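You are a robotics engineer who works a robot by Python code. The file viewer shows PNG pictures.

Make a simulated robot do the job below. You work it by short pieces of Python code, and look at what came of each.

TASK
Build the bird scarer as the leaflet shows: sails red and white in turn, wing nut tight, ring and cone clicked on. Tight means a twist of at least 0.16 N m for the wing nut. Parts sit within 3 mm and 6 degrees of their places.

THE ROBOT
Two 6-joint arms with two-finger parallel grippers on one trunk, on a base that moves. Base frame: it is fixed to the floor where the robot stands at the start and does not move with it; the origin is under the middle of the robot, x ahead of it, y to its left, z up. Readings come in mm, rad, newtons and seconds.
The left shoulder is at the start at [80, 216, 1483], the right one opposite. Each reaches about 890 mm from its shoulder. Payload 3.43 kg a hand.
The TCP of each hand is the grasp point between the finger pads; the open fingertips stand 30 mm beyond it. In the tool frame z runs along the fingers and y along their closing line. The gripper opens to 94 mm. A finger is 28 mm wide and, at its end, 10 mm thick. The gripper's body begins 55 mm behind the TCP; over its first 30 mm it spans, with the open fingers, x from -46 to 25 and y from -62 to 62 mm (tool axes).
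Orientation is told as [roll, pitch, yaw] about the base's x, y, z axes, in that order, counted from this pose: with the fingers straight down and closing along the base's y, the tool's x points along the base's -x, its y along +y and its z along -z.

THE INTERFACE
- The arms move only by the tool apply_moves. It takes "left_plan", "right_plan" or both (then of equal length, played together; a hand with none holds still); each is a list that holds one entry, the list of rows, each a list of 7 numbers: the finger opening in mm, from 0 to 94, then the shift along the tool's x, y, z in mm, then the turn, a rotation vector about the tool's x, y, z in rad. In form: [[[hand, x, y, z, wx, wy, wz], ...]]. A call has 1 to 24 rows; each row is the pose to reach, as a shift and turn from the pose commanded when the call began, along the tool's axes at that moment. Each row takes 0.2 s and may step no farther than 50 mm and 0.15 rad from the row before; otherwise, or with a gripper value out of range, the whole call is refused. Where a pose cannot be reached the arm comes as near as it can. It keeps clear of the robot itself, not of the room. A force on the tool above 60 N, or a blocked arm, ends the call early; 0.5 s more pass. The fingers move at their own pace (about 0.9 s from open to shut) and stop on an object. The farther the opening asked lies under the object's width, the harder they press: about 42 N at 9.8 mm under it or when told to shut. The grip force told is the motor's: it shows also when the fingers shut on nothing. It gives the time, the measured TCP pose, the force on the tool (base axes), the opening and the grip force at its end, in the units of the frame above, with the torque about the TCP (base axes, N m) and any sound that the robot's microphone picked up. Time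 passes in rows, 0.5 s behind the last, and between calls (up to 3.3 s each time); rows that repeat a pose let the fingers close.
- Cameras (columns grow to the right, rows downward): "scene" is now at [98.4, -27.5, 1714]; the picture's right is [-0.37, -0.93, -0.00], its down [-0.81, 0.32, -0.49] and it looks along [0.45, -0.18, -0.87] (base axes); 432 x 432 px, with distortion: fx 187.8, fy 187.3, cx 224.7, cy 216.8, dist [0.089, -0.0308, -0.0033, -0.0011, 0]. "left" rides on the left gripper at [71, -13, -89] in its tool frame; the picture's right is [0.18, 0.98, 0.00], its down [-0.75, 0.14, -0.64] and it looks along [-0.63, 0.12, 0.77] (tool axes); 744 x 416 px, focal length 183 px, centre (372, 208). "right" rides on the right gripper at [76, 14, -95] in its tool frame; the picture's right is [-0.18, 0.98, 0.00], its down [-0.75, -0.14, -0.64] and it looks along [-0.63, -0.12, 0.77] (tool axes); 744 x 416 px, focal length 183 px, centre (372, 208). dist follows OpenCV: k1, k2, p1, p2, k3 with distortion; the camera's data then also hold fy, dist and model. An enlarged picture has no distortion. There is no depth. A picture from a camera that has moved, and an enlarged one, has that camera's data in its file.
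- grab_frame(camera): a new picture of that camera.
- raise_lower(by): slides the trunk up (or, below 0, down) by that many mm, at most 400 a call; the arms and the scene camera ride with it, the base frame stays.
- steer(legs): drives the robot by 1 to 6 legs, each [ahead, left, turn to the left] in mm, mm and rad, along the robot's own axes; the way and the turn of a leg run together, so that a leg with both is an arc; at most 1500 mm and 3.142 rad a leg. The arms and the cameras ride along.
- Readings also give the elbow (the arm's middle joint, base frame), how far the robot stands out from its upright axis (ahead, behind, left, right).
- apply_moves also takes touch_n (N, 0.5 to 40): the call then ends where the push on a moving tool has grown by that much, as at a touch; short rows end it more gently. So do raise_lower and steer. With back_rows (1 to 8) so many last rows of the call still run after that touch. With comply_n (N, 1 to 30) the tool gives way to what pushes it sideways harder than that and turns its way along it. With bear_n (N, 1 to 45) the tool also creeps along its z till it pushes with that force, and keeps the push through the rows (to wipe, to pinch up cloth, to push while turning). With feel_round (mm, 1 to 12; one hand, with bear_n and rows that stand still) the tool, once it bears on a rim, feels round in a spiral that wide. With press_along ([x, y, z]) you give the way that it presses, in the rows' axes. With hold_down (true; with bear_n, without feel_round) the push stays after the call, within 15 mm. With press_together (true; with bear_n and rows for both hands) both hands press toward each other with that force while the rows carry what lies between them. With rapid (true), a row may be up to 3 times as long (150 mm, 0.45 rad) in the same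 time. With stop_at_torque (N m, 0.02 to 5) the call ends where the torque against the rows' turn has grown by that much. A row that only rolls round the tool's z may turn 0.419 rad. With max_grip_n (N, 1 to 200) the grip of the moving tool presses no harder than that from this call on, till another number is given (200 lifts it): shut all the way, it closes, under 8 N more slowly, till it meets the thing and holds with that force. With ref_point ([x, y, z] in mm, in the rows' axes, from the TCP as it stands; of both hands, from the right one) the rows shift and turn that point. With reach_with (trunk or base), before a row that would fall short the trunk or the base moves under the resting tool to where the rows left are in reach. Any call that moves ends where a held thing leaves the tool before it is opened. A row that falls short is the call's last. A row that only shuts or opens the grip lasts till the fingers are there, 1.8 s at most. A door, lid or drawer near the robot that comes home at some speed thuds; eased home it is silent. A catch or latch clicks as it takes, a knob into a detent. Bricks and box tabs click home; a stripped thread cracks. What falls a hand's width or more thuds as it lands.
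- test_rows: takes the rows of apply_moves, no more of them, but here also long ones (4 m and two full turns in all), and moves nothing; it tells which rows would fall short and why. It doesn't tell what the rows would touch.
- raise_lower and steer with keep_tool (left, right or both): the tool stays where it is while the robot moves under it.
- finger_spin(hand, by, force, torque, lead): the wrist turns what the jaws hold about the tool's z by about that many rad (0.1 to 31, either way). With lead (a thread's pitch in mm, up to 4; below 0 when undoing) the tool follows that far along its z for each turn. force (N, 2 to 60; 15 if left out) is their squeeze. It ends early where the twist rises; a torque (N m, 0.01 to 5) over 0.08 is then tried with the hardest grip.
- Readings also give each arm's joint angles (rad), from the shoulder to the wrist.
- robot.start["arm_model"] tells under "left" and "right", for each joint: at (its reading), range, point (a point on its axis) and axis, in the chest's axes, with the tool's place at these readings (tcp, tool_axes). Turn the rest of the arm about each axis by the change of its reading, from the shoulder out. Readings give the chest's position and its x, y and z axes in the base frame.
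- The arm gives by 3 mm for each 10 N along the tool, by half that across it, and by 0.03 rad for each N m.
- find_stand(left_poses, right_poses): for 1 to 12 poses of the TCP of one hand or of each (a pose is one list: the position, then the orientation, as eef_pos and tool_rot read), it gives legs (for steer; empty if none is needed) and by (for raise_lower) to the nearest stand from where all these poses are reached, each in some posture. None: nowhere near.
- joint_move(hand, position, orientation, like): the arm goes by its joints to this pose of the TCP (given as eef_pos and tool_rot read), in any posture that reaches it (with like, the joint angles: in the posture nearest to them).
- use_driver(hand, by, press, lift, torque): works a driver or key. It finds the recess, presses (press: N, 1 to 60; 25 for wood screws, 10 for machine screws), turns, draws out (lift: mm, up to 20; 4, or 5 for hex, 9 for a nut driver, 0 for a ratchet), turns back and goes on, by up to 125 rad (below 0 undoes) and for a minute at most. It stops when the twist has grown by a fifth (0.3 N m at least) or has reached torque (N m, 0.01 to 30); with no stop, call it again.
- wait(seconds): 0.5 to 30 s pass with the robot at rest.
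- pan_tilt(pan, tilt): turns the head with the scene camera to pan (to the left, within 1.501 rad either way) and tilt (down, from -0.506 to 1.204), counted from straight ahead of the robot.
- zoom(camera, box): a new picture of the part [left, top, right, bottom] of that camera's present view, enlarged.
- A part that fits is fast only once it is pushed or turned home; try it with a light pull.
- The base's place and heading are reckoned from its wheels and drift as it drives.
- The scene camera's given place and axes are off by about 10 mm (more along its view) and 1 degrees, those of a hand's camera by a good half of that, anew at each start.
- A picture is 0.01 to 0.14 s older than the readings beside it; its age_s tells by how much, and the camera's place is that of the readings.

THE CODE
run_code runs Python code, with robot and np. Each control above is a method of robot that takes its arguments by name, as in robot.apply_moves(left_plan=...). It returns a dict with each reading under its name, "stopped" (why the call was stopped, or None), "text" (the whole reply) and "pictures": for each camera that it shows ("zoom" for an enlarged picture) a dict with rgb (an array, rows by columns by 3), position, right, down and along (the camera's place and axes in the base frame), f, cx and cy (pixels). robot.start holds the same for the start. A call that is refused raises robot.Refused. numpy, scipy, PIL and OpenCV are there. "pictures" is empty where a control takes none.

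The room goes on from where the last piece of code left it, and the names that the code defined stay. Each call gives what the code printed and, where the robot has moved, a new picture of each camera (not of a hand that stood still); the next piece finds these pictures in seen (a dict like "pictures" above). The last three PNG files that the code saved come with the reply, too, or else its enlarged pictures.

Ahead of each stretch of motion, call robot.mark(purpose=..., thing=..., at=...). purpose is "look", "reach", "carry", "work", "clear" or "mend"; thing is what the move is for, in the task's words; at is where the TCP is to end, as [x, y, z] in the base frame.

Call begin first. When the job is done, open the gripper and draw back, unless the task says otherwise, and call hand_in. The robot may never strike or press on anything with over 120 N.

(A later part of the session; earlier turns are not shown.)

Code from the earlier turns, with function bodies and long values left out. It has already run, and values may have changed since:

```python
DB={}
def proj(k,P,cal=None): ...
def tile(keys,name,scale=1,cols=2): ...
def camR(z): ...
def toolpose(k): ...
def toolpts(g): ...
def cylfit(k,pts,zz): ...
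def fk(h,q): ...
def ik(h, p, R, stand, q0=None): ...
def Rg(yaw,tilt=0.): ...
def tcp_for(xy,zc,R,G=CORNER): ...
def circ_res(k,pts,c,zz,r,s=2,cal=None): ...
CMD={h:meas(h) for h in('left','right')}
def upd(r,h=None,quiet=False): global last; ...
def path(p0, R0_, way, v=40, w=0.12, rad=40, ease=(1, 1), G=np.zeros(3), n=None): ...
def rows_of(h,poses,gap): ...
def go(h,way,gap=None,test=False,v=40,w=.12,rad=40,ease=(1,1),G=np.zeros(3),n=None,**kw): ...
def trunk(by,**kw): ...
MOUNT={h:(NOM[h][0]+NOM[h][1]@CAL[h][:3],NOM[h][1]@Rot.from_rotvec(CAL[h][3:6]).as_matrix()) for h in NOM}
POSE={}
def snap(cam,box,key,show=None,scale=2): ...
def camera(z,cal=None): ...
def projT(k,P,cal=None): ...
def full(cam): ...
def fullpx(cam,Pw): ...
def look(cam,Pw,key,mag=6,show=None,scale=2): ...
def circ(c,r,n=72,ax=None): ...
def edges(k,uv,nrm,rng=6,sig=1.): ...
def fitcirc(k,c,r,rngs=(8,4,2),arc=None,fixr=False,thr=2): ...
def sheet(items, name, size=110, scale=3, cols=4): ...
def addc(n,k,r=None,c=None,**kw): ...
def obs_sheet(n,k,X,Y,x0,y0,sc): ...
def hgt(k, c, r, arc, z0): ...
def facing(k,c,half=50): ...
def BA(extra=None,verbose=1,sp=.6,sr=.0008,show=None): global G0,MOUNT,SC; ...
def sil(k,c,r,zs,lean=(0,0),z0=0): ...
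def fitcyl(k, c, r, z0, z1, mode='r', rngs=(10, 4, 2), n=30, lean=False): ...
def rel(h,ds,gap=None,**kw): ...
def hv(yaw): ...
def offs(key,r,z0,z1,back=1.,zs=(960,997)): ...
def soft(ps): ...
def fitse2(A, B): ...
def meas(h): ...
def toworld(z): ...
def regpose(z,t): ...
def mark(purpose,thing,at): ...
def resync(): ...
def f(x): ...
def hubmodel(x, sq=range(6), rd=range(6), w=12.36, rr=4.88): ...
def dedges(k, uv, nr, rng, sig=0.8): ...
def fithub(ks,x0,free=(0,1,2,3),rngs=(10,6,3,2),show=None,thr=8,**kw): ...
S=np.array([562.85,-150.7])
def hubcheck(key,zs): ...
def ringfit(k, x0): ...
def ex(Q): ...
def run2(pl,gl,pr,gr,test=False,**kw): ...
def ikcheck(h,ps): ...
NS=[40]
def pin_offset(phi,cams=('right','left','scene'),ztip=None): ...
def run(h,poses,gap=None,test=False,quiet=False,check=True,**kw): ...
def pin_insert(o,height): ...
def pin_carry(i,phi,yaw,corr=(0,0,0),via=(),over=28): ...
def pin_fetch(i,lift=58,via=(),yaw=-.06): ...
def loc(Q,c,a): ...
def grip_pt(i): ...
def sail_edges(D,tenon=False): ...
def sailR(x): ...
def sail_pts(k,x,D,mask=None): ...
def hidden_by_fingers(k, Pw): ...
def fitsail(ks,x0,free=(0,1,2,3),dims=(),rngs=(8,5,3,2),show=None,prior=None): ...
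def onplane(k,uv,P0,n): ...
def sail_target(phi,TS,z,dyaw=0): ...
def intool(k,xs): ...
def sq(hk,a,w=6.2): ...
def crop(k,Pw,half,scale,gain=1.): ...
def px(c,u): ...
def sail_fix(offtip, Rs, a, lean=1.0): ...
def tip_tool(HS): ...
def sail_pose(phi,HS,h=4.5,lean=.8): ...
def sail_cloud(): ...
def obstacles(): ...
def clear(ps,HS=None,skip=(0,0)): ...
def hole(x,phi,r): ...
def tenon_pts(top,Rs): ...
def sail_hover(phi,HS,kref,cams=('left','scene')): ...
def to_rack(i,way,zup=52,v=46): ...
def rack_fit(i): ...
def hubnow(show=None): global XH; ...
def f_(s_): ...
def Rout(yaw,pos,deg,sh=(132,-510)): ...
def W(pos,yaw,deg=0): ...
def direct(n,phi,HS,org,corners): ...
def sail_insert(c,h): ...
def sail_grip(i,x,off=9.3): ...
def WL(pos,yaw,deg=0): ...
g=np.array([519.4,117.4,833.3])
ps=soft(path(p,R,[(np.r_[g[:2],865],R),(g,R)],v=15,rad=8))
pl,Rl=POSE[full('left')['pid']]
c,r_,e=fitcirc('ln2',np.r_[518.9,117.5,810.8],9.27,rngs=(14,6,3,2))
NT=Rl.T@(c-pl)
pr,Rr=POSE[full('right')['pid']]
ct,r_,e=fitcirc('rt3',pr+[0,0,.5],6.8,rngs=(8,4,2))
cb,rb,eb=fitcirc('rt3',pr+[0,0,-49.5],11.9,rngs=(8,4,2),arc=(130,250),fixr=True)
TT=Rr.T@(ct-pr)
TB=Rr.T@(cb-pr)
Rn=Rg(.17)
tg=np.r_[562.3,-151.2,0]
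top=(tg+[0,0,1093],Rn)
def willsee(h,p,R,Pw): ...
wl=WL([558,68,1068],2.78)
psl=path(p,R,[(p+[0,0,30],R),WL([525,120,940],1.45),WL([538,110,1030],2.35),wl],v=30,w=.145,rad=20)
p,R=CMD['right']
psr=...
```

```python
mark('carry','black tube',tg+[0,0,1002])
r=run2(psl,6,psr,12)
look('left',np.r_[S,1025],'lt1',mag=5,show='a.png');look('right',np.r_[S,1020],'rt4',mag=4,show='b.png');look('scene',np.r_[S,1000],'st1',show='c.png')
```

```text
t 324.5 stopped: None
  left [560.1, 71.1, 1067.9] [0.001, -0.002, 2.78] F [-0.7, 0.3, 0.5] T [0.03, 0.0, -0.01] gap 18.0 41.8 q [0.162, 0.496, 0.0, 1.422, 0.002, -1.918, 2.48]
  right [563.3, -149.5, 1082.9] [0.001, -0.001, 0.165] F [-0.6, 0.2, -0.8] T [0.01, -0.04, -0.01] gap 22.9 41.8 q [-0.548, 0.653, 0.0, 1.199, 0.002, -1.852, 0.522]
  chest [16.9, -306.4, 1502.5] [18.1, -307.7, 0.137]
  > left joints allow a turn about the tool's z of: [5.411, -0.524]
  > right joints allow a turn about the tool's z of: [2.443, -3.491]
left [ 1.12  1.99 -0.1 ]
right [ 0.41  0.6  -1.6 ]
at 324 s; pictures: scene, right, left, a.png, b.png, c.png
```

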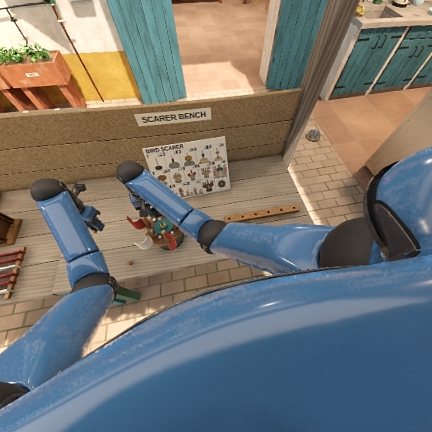

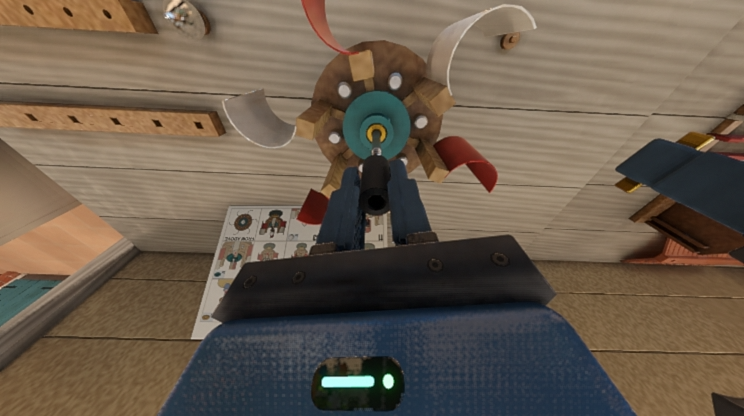

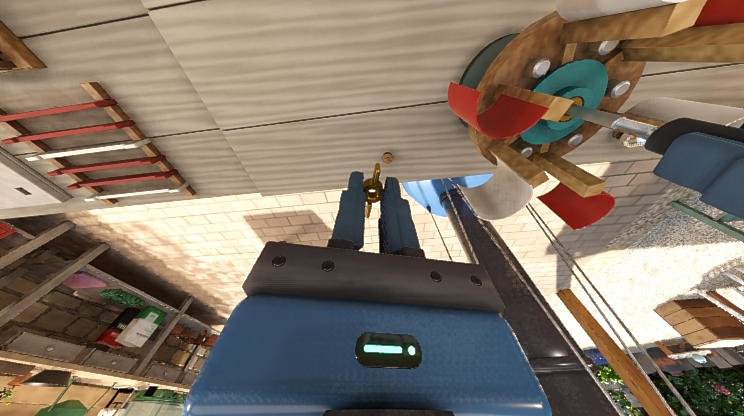

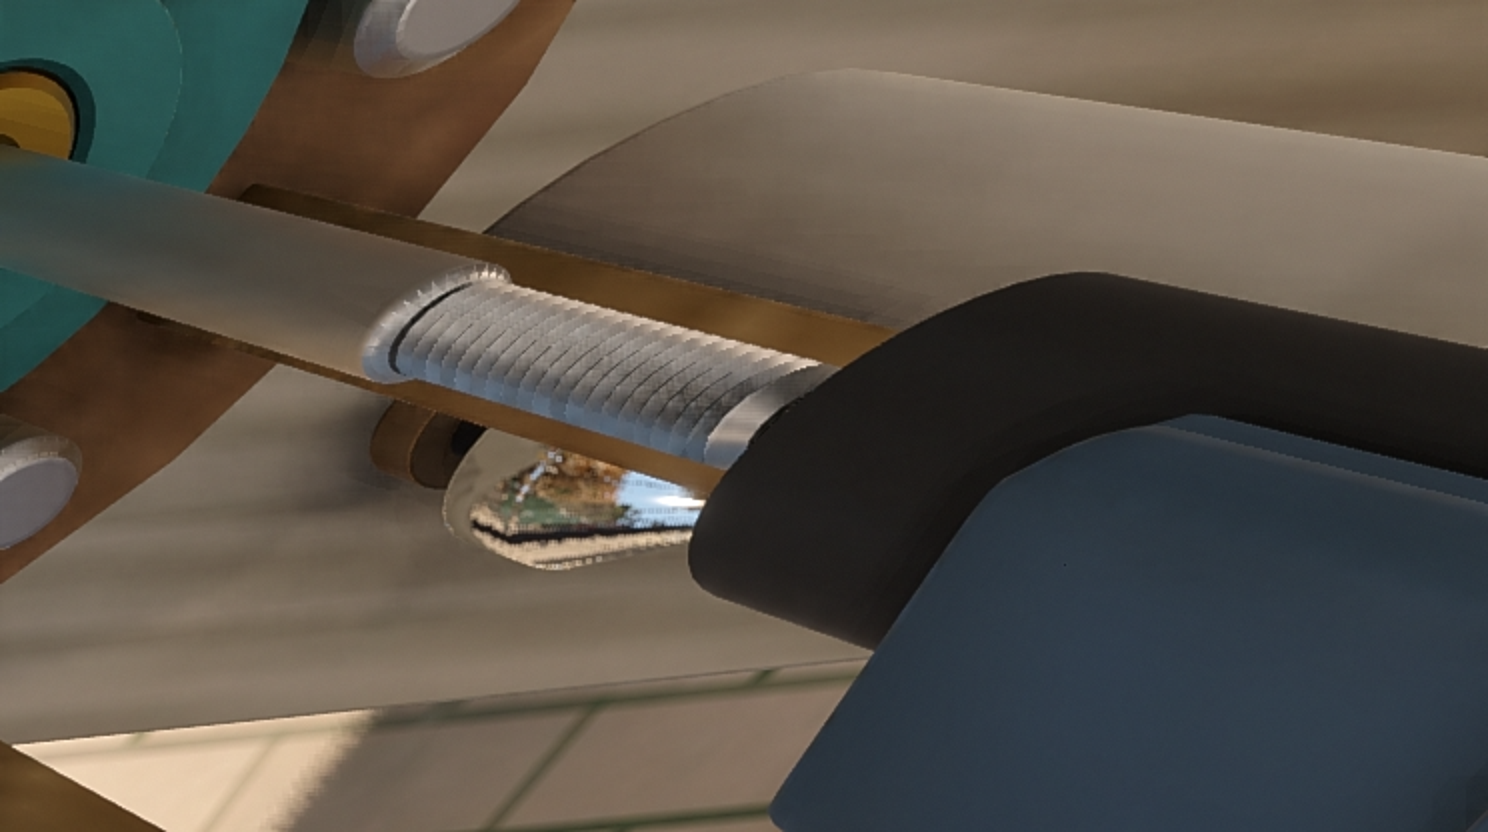

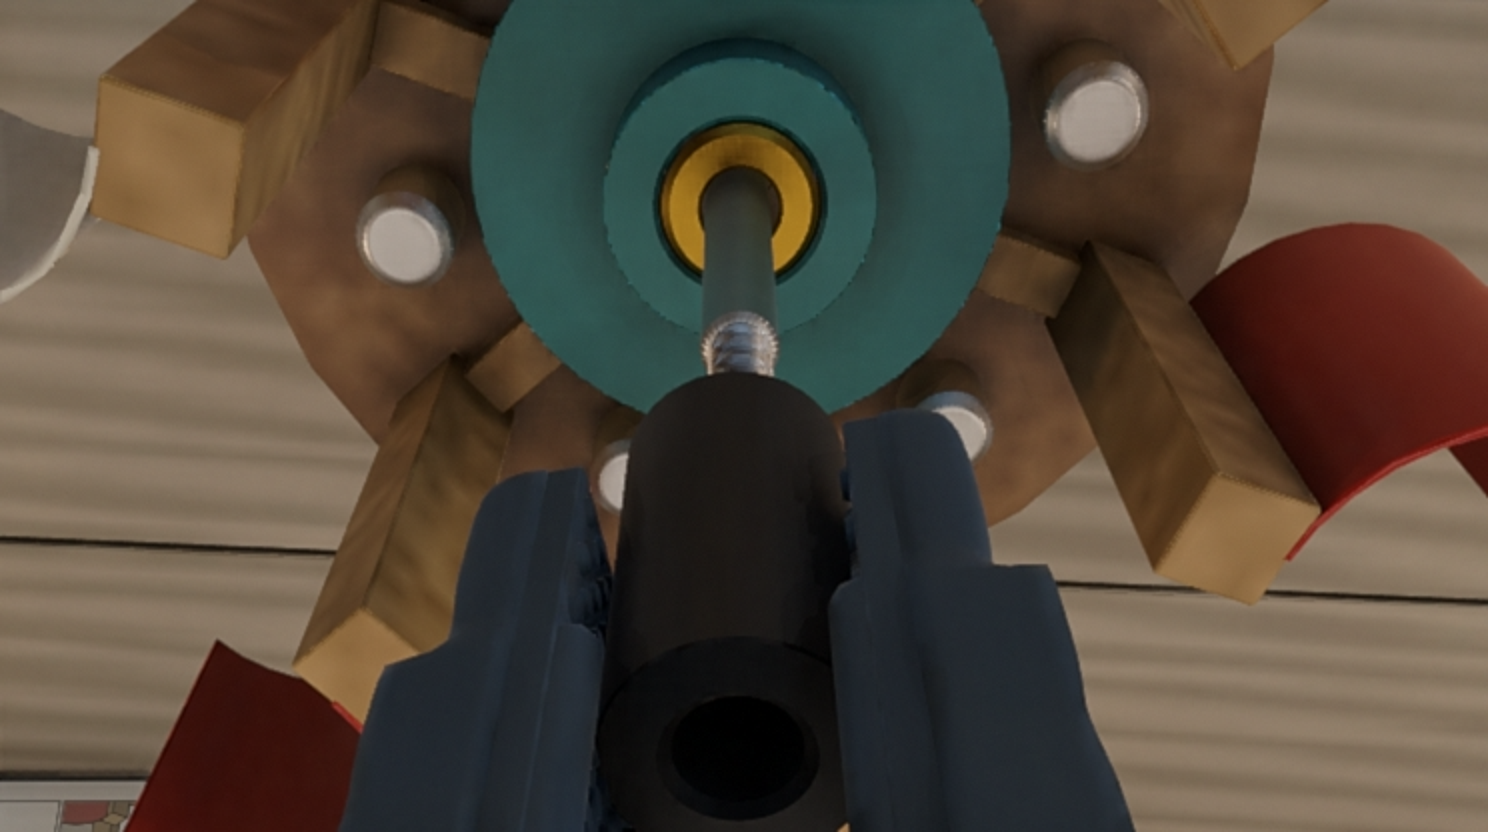

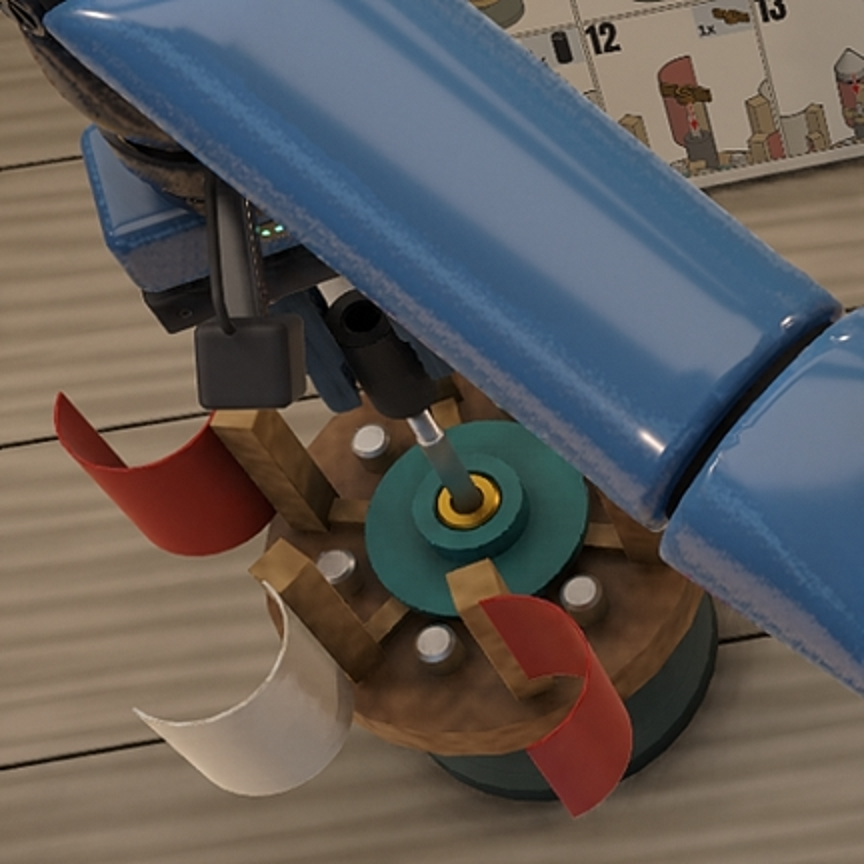

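```python
def axis_off(items):
    A=[];b=[];its=[]
    for k,(r1,za,zb),(r2,zc,zd),c1 in items:
        ca,ra,_,ea,pa=fitcyl(k,c1,r1,za,zb,rngs=(14,6,2));cb,rb,_,eb,pb=fitcyl(k,S,r2,zc,zd,rngs=(14,6,2))
        d=S[:2]-camera(k)[0][:2];d/=np.linalg.norm(d);t=np.array([-d[1],d[0]]);print(k,'t',t,'off %.2f'%(t@(ca-cb)),'r',ra.round(2),rb.round(2),'e',ea.round(2),eb.round(2),'shaft-S %.2f'%(t@(cb-S[:2])))
        A.append(t);b.append(t@(ca-cb));Q=np.vstack([pa,pb]);uv=proj(k,Q);its.append((k,np.r_[S[:2],(za+zd)/2],[Q],k,int(np.ptp(uv,axis=0).max()*1.3+30)))
    sheet(its,'a.png',size=140,scale=4,cols=3);o=np.linalg.lstsq(np.array(A),np.array(b),rcond=None)[0];print('offset',o);return o
pr,Rr=POSE[DB['rt4']['pid']]
o_=axis_off([('lt1',(11.95,1035,1046),(5,975,999),pr),('rt4',(11.95,1035,1050),(5,970,996),pr)])
```

```text
lt1 t [ 0.93 -0.38] off 0.65 r 11.99 5.05 e 0.06 0.14 shaft-S 0.30
rt4 t [-0.01  1.  ] off -0.49 r 11.98 4.72 e 0.11 0.16 shaft-S -0.14
offset [ 0.5  -0.48]
at 324 s; pictures: a.png
```

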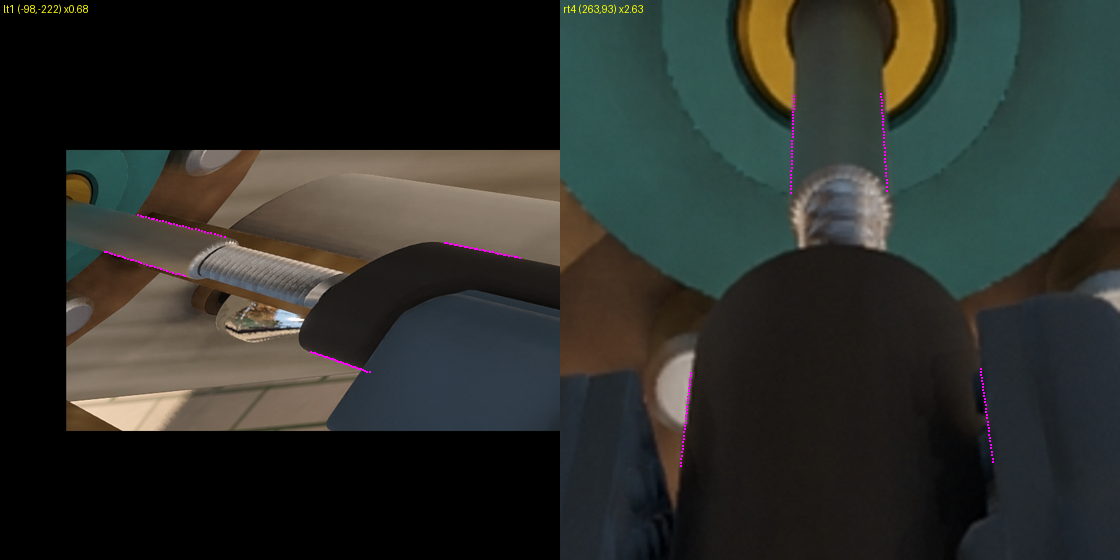

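```python
c=np.array([-.4,.6,0])
r=rel('right',[c+[0,0,-z] for z in (2,7,16,26,31,35,39,50,62,72,79,82,84)],gap=12,touch_n=9)
look('left',np.r_[S,990],'lt2',mag=4,show='a.png');look('right',np.r_[S,985],'rt5',mag=3,show='b.png')
```

```text
t 328.6 stopped: None
  right [563.1, -149.7, 999.9] [0.001, 0.001, 0.165] F [1.0, 0.4, 0.8] T [0.0, 0.03, 0.01] gap 22.9 41.9 q [-0.548, 0.642, 0.0, 0.955, 0.002, -1.599, 0.52]
  chest [16.4, -306.5, 1502.6] [18.1, -307.7, 0.137]
  > right joints allow a turn about the tool's z of: [2.443, -3.491]
  world [ 562.81 -150.8   999.9 ] meas-cmd [ 0.61 -0.2  -0.6 ] [ 0.05  0.07 -0.11]
at 329 s; pictures: scene, right, a.png, b.png
```

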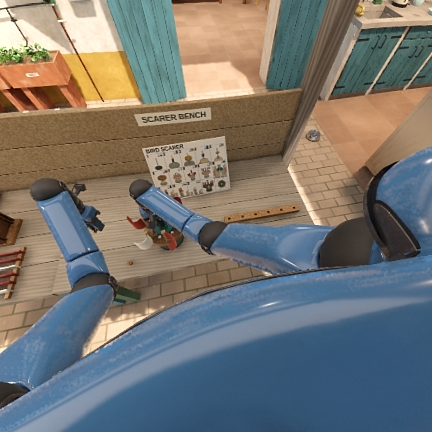

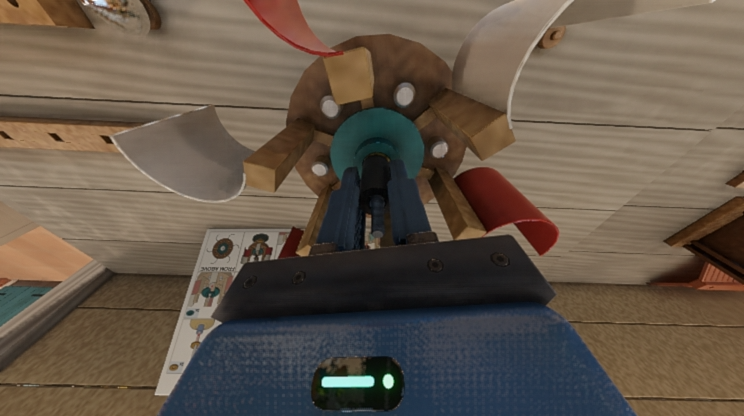

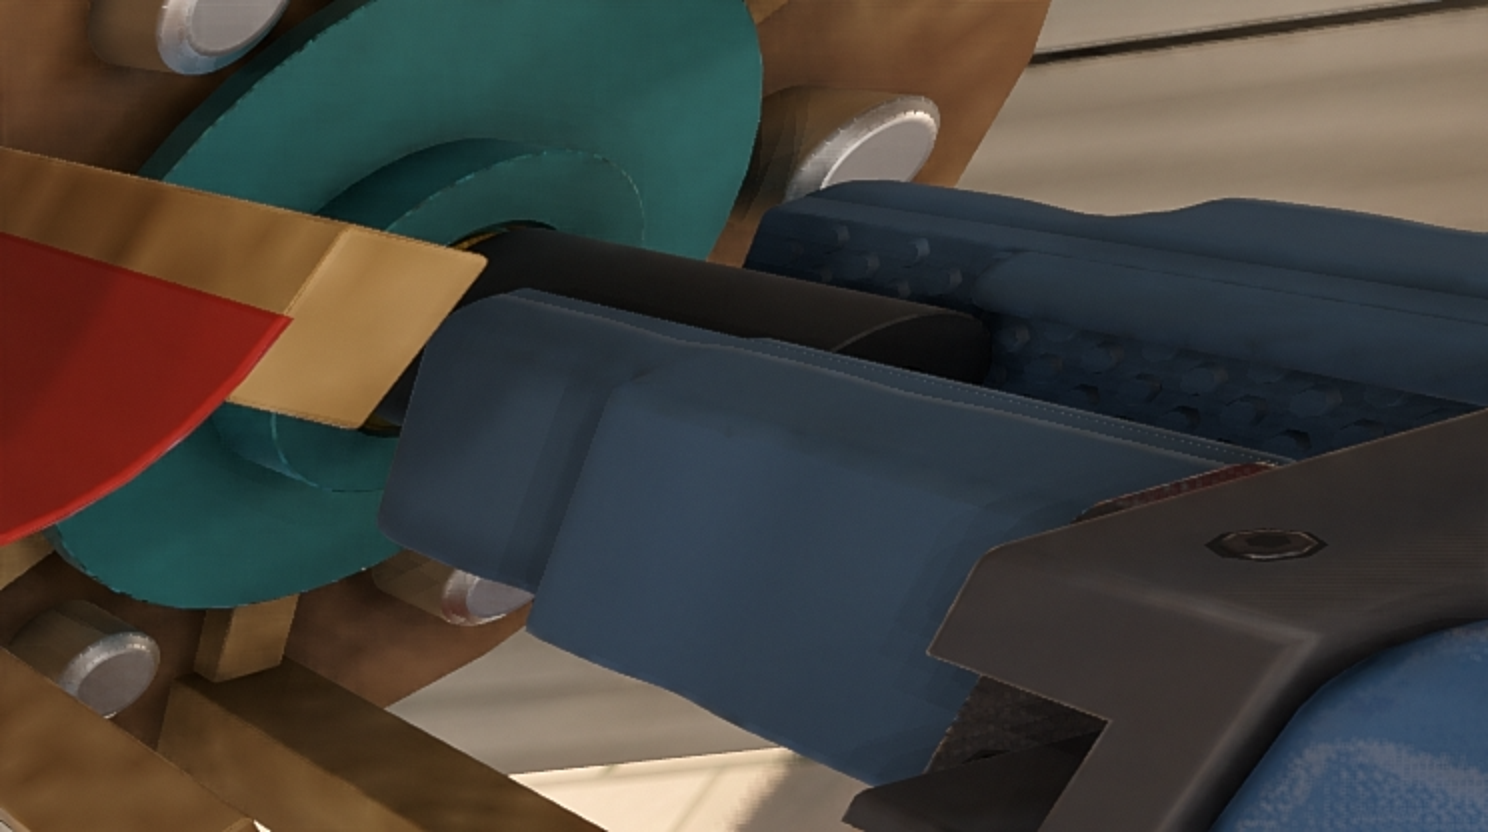

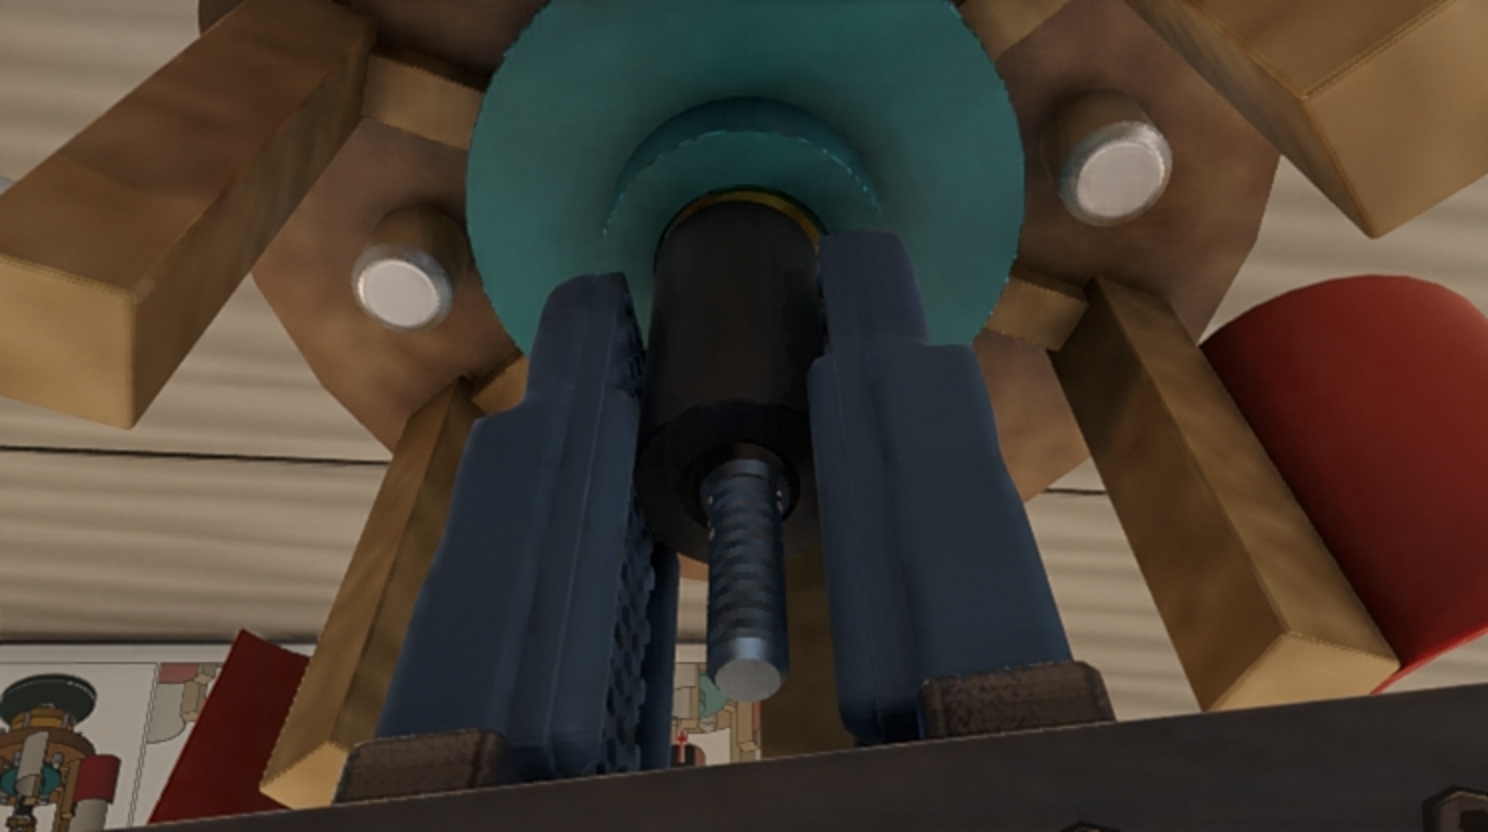

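```python
p,R=CMD['right']
psr=[(p,R)]*3+path(p,R,[(np.r_[p[:2],1074],R),W([535,-300,1056],.1),W([510,-388,1022],0.)],v=34,rad=16)
p,R=CMD['left'];tgl=np.r_[562.3,-151.2,0];Rn=Rg(2.78)
a_=soft(path(p,R,[(tgl+[0,0,1072],Rn),(tgl+[0,0,1065],Rn)],v=26,rad=6))
psl=[(p,R)]*7+a_;psr=psr+[psr[-1]]*(len(psl)-len(psr));print(len(psl),len(psr))
ikcheck('left',psl);ikcheck('right',psr);print([round(np.linalg.norm(a[0][:2]-b[0][:2])) for a,b in zip(psl,psr)]);print([q[0].round(0) for q in psr[3:9]])
run2(psl,6,psr,44,test=True)
```

```text
19 19
ik max err 0.0 j6 min -1.96 j7 2.48 2.91 elbow 1.43
ik max err 0.0 j6 min -1.97 j7 0.32 0.52 elbow 0.95
[219, 219, 219, 219, 219, 220, 249, 271, 285, 292, 298, 302, 307, 300, 283, 258, 244, 243, 243]
[array([ 562., -151., 1012.]), array([ 562., -151., 1034.]), array([ 562., -152., 1066.]), array([ 557., -181., 1070.]), array([ 551., -212., 1067.]), array([ 545., -243., 1063.])]
every row is in reach
at 329 s; pictures: scene
```

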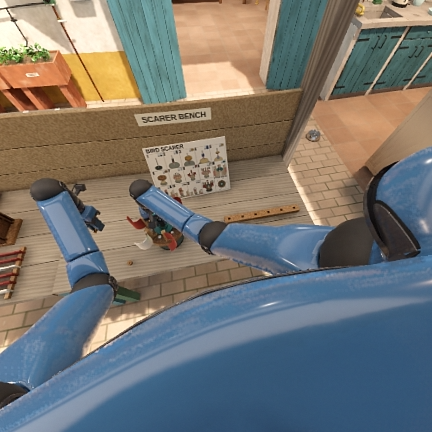

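```python
p,R=CMD['right']
psr=[(p,R)]*2+path(p,R,[(np.r_[p[:2],1079],R),W([535,-300,1056],.1),W([510,-388,1022],0.)],v=34,rad=16)
p,R=CMD['left'];psl=[(p,R)]*6+a_;psr=psr+[psr[-1]]*(len(psl)-len(psr));assert len(psl)==len(psr)
mark('carry','wing nut',tgl+[0,0,1060])
r=run2(psl,6,psr,44)
look('left',np.r_[S,1030],'ln3',mag=4,show='a.png');look('right',np.r_[S,1025],'rn3',mag=5,show='b.png');look('scene',np.r_[S,1000],'sn3',show='c.png')
```

```text
t 332.9 stopped: None
  left [562.6, -148.7, 1064.6] [0.001, 0.002, 2.779] F [-0.4, 0.2, -0.4] T [0.01, 0.0, 0.01] gap 18.0 42.2 q [-0.274, 0.449, 0.0, 1.484, 0.002, -1.932, 2.913]
  right [511.3, -388.7, 1022.7] [-0.005, 0.001, -0.004] F [0.3, -0.5, -0.2] T [0.03, 0.0, 0.03] gap 43.8 0.0 q [-0.164, 0.155, 0.0, 1.777, -0.003, -1.936, 0.305]
  chest [17.0, -306.2, 1502.5] [18.2, -307.7, 0.137]
  > left joints allow a turn about the tool's z of: [5.934, 0.0]
  > right joints allow a turn about the tool's z of: [2.618, -3.316]
left [ 0.01  1.4  -0.4 ]
right [ 1.76 -1.96  0.7 ]
rn3 out of view [749.05 216.79]
at 333 s; pictures: scene, right, left, a.png, c.png
```

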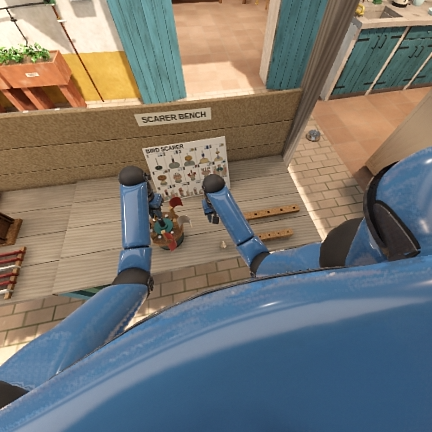

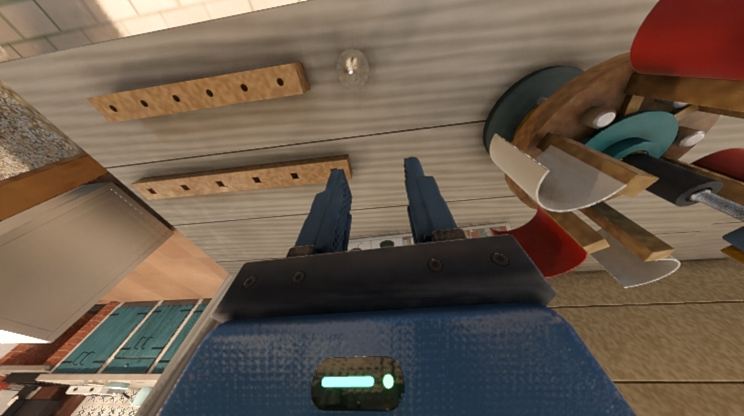

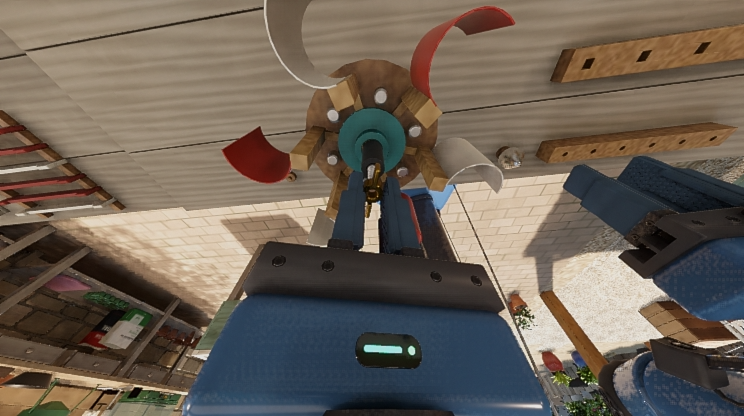

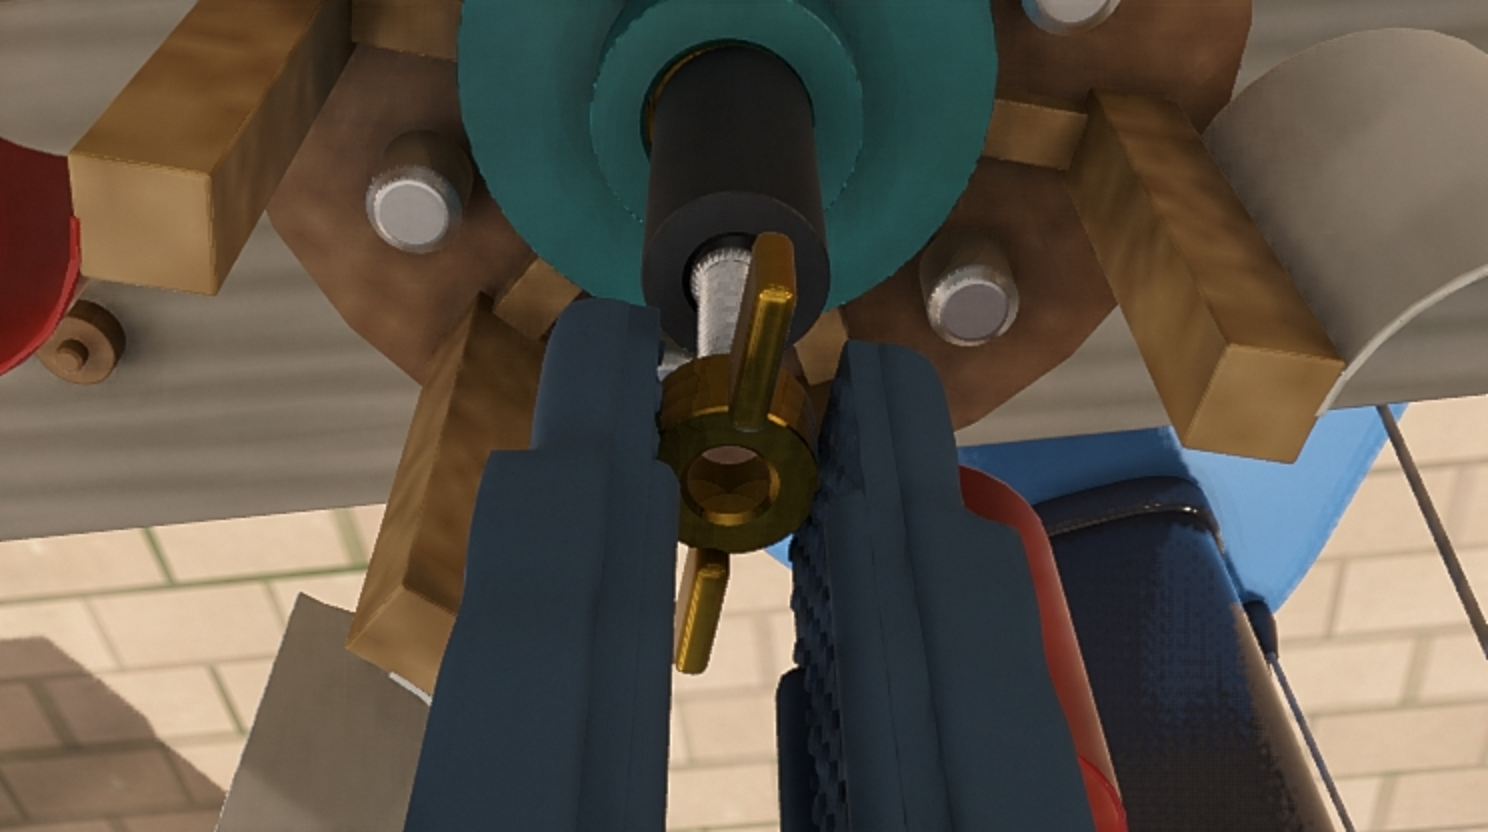

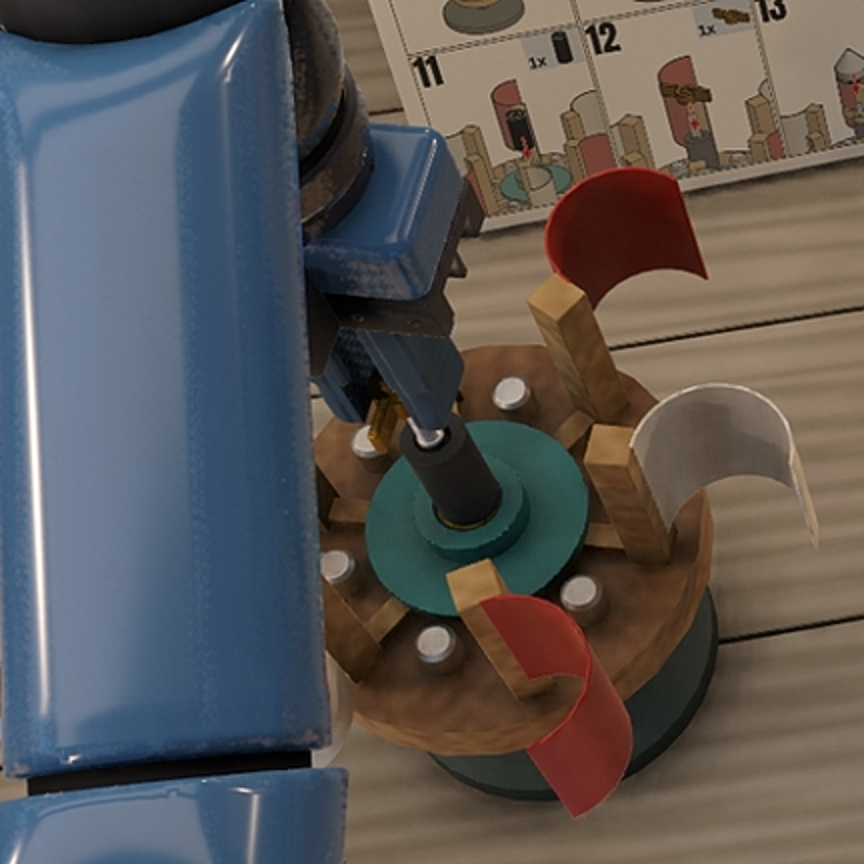

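```python
pl,Rl=POSE[DB['ln3']['pid']];look('left',np.r_[S,1022],'ln4',mag=6)
cn,rn,e=fitcirc('ln4',pl+Rl@NT,9.25,rngs=(6,3,2));print('nut top',cn,rn,e,Rl.T@(cn-pl))
ct,rt,e=fitcirc('ln4',np.r_[S,1001],11.85,rngs=(10,4,2));print('tube top',ct,rt,e)
ct2,rt2,e=fitcirc('ln3',np.r_[S,950.9],20.8,rngs=(8,4,2));print('ring top',ct2,rt2,e)
print('TCP',pl,'tilt',np.degrees(Rl[:2,2]))
sheet([('ln4',np.r_[S,1018],[circ(cn,rn),circ(ct,rt),circ(np.r_[cn[:2],1000.8],5),circ(np.r_[cn[:2],1029.4],2.95)],'n',330)],'a.png',size=250,scale=4)
snap('right',[620,165,744,270],'rn4','b.png')
```

```text
nut top [ 563.41 -149.16 1044.08] 9.177726816419593 0.1843555218808473 [ 0.02 -0.09 20.61]
tube top [ 564.11 -150.25 1001.  ] 11.955055364561064 0.10237227603638901
ring top [ 563.91 -149.25  950.9 ] 20.905911261338055 0.3584932833626923
TCP [ 563.33 -149.21 1064.69] tilt [ 0.09 -0.09]
at 333 s; pictures: a.png, b.png
```

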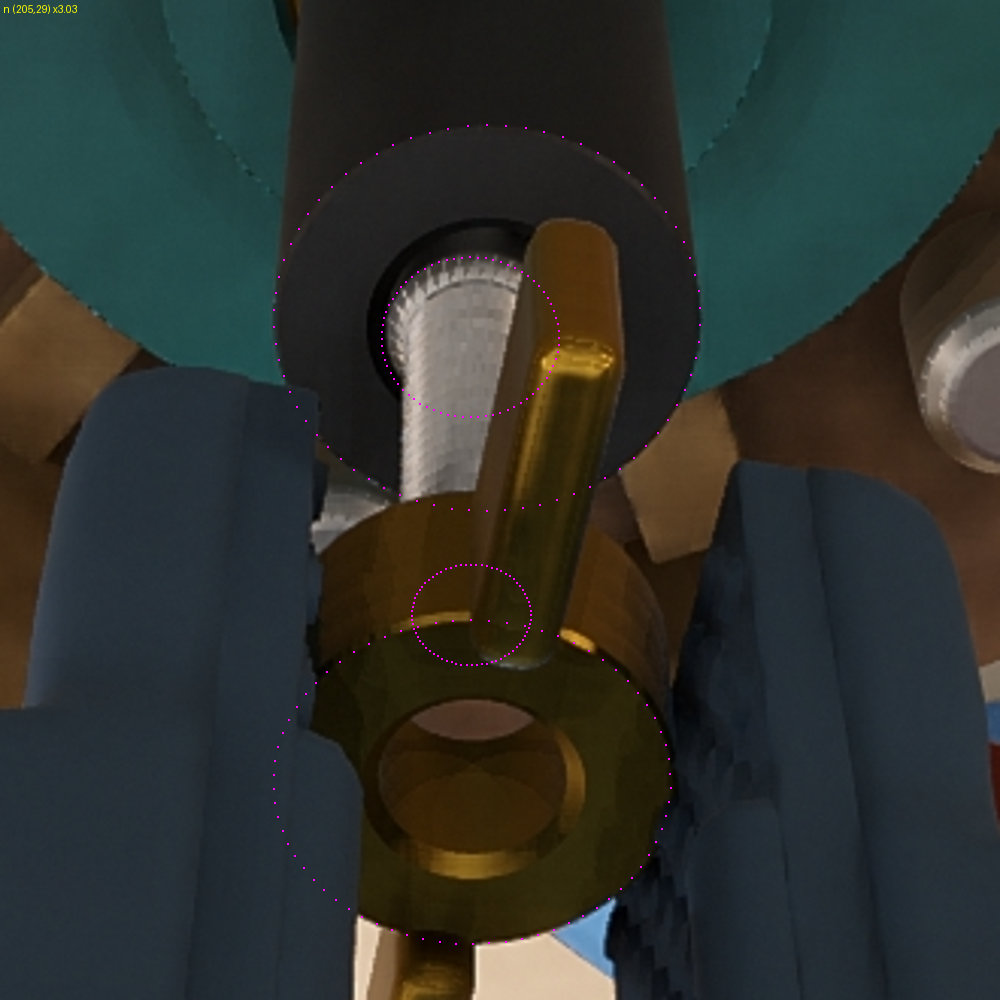

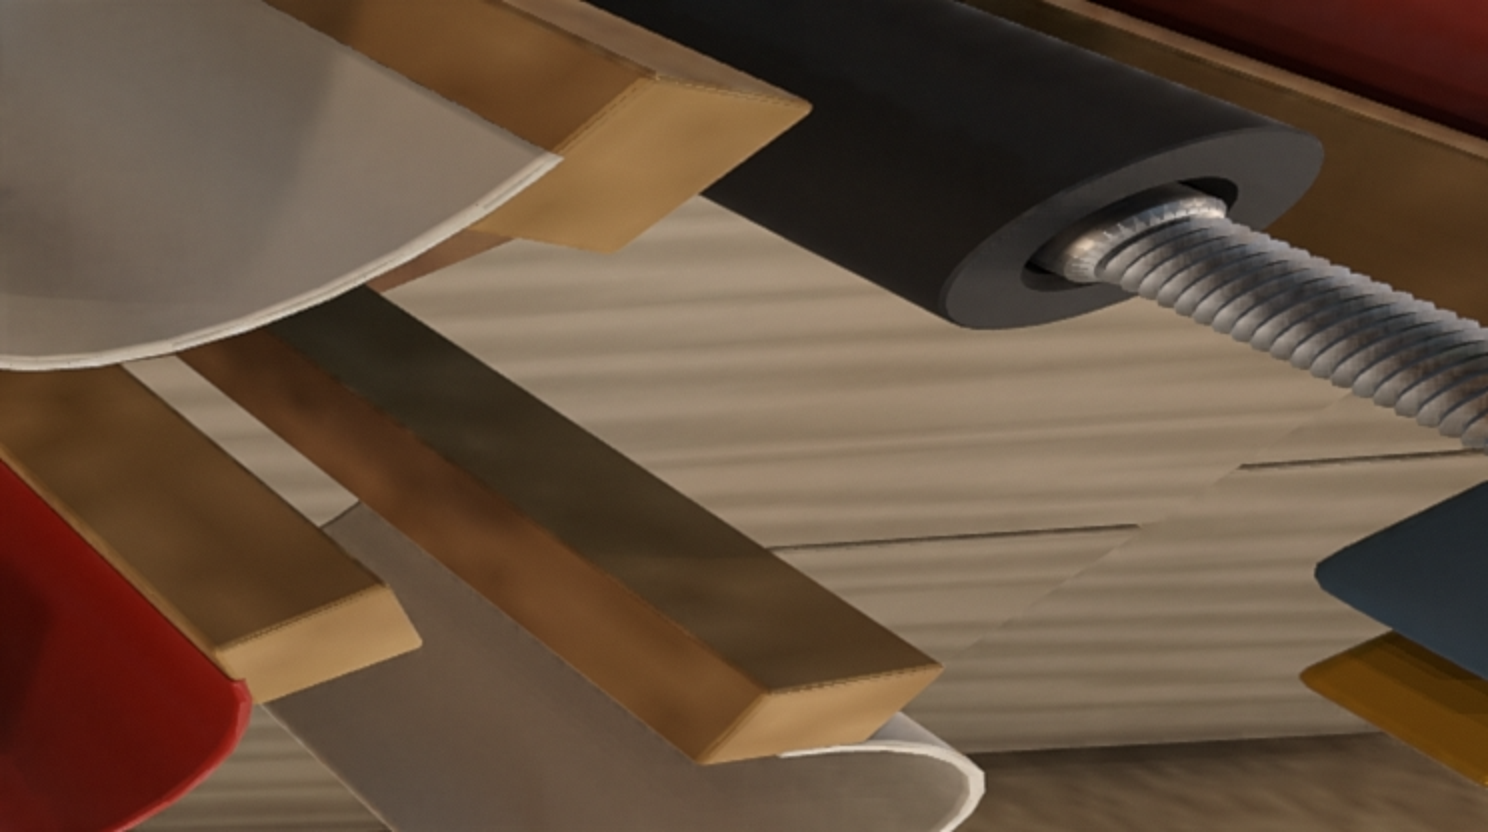

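```python
c=np.array([.4,.6,0]);mark('work','wing nut',np.r_[S,1058])
r=rel('left',[c+[0,0,-z] for z in (1.5,3,4.2,5.4,6.5,7.5,8.5,9.5)],gap=6,touch_n=5)
def nutview(show='a.png'):
    NS[0]+=1;k='ln%d'%NS[0];pl,Rl=POSE[full('left')['pid']];look('left',np.r_[S,pl[2]-38],k,mag=5)
    ct,rt,e=fitcirc(k,np.r_[pl[:2],1001],11.9,rngs=(14,6,2));print('TCP',pl,'meas-cmd',pl-CMD['left'][0],'tube top-TCP',ct[:2]-pl[:2],rt,e)
    sheet([(k,np.r_[S,pl[2]-38],[circ(pl+Rl@NT,9.25),circ(np.r_[pl[:2],1000.8],5)],'n',330)],show,size=200,scale=4);return k
nutview();snap('right',[620,165,744,270],'tmp','b.png')
```

```text
t 334.8 stopped: None
  left [563.5, -148.4, 1054.7] [0.003, 0.002, 2.779] F [-0.2, -1.7, 0.1] T [-0.11, 0.02, 0.0] gap 18.0 41.4 q [-0.271, 0.445, 0.0, 1.459, 0.003, -1.906, 2.911]
  chest [17.1, -306.2, 1501.6] [18.2, -307.8, 0.137]
  > left joints allow a turn about the tool's z of: [5.76, 0.0]
  world [ 563.21 -149.5  1054.7 ] meas-cmd [ 0.51  1.1  -0.8 ] [-0.2  -0.05  0.12]
TCP [ 563.6  -149.94 1055.45] meas-cmd [ 0.9   0.66 -0.05] tube top-TCP [-0.57 -0.78] 12.31229238255248 0.6238731364940824
at 335 s; pictures: scene, left, a.png, b.png
```

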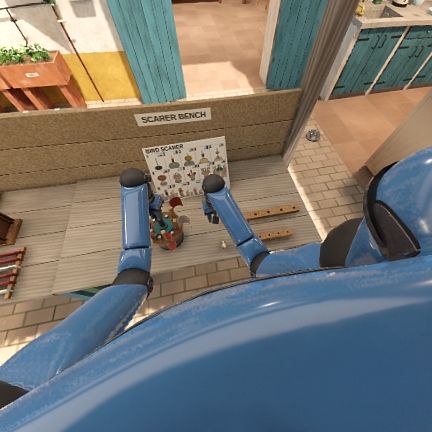

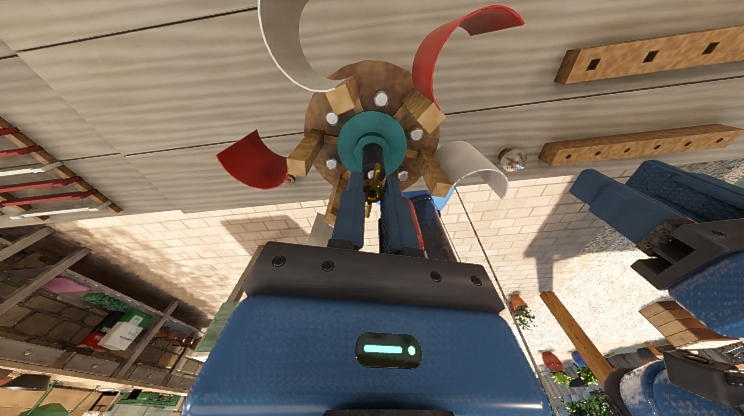

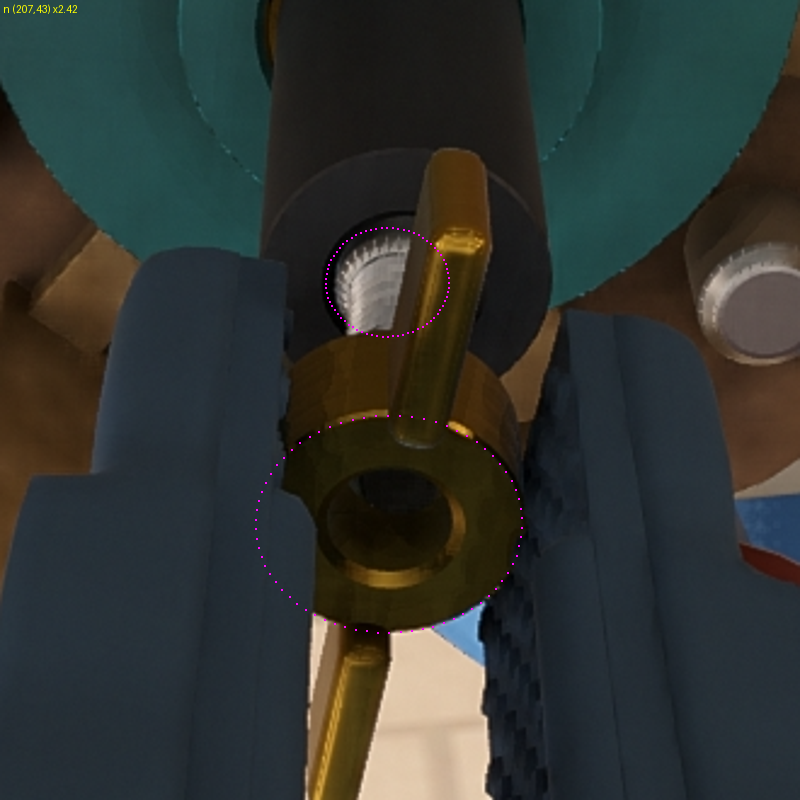

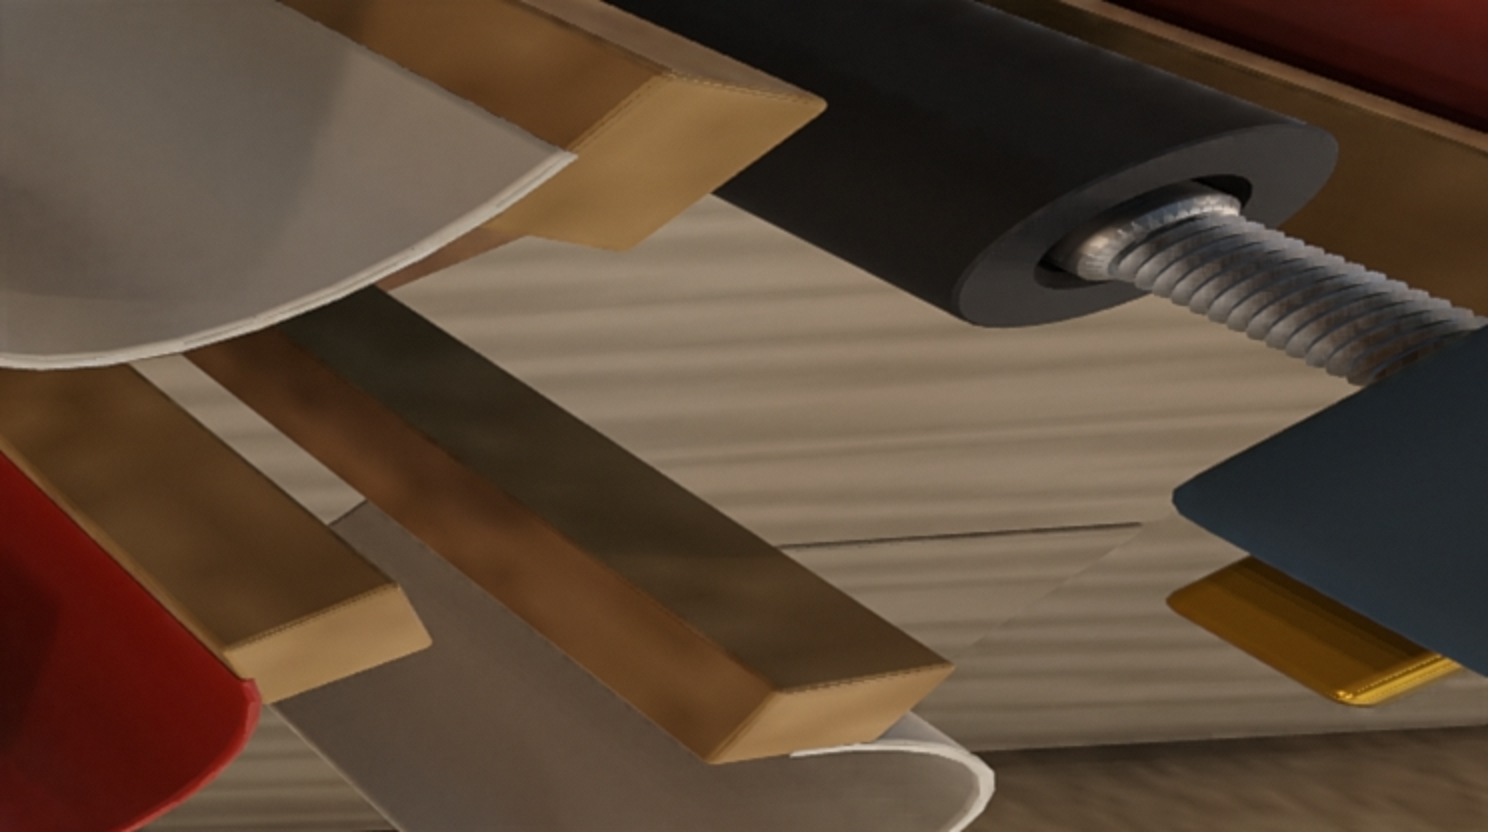

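```python
c=np.array([-.2,-.9,0])
r=rel('left',[c+[0,0,-z] for z in (1,3,5,7,9,11,13,15,17,19,21,22.5)],gap=6,touch_n=4)
nutview();snap('right',[620,165,744,270],'tmp','b.png')
```

```text
t 337.3 stopped: stopped in row 10 (left hand): the force on the tool changed by as much as was asked; the commanded pose now lies on the row's line, as far along as the tool got
  left [563.3, -150.5, 1038.1] [0.001, 0.003, 2.779] F [2.4, -2.7, -0.7] T [-0.08, -0.07, 0.06] gap 18.0 42.3 q [-0.272, 0.433, 0.0, 1.429, 0.003, -1.861, 2.911]
  chest [16.8, -307.8, 1502.3] [18.2, -307.7, 0.137]
  > left joints allow a turn about the tool's z of: [5.76, 0.0]
  > stopped in row 10 (left hand): the force on the tool changed by as much as was asked; the commanded pose now lies on the row's line, as far along as the tool got
  world [ 563.01 -151.6  1038.1 ] meas-cmd [ 0.51 -0.1  -0.  ] [-0.11 -0.14  0.12]
TCP [ 563.57 -151.32 1038.8 ] meas-cmd [1.07 0.18 0.7 ] tube top-TCP [ 0.05 -0.66] 11.824169411492786 0.30225249976134216
at 337 s; pictures: scene, left, a.png, b.png
```

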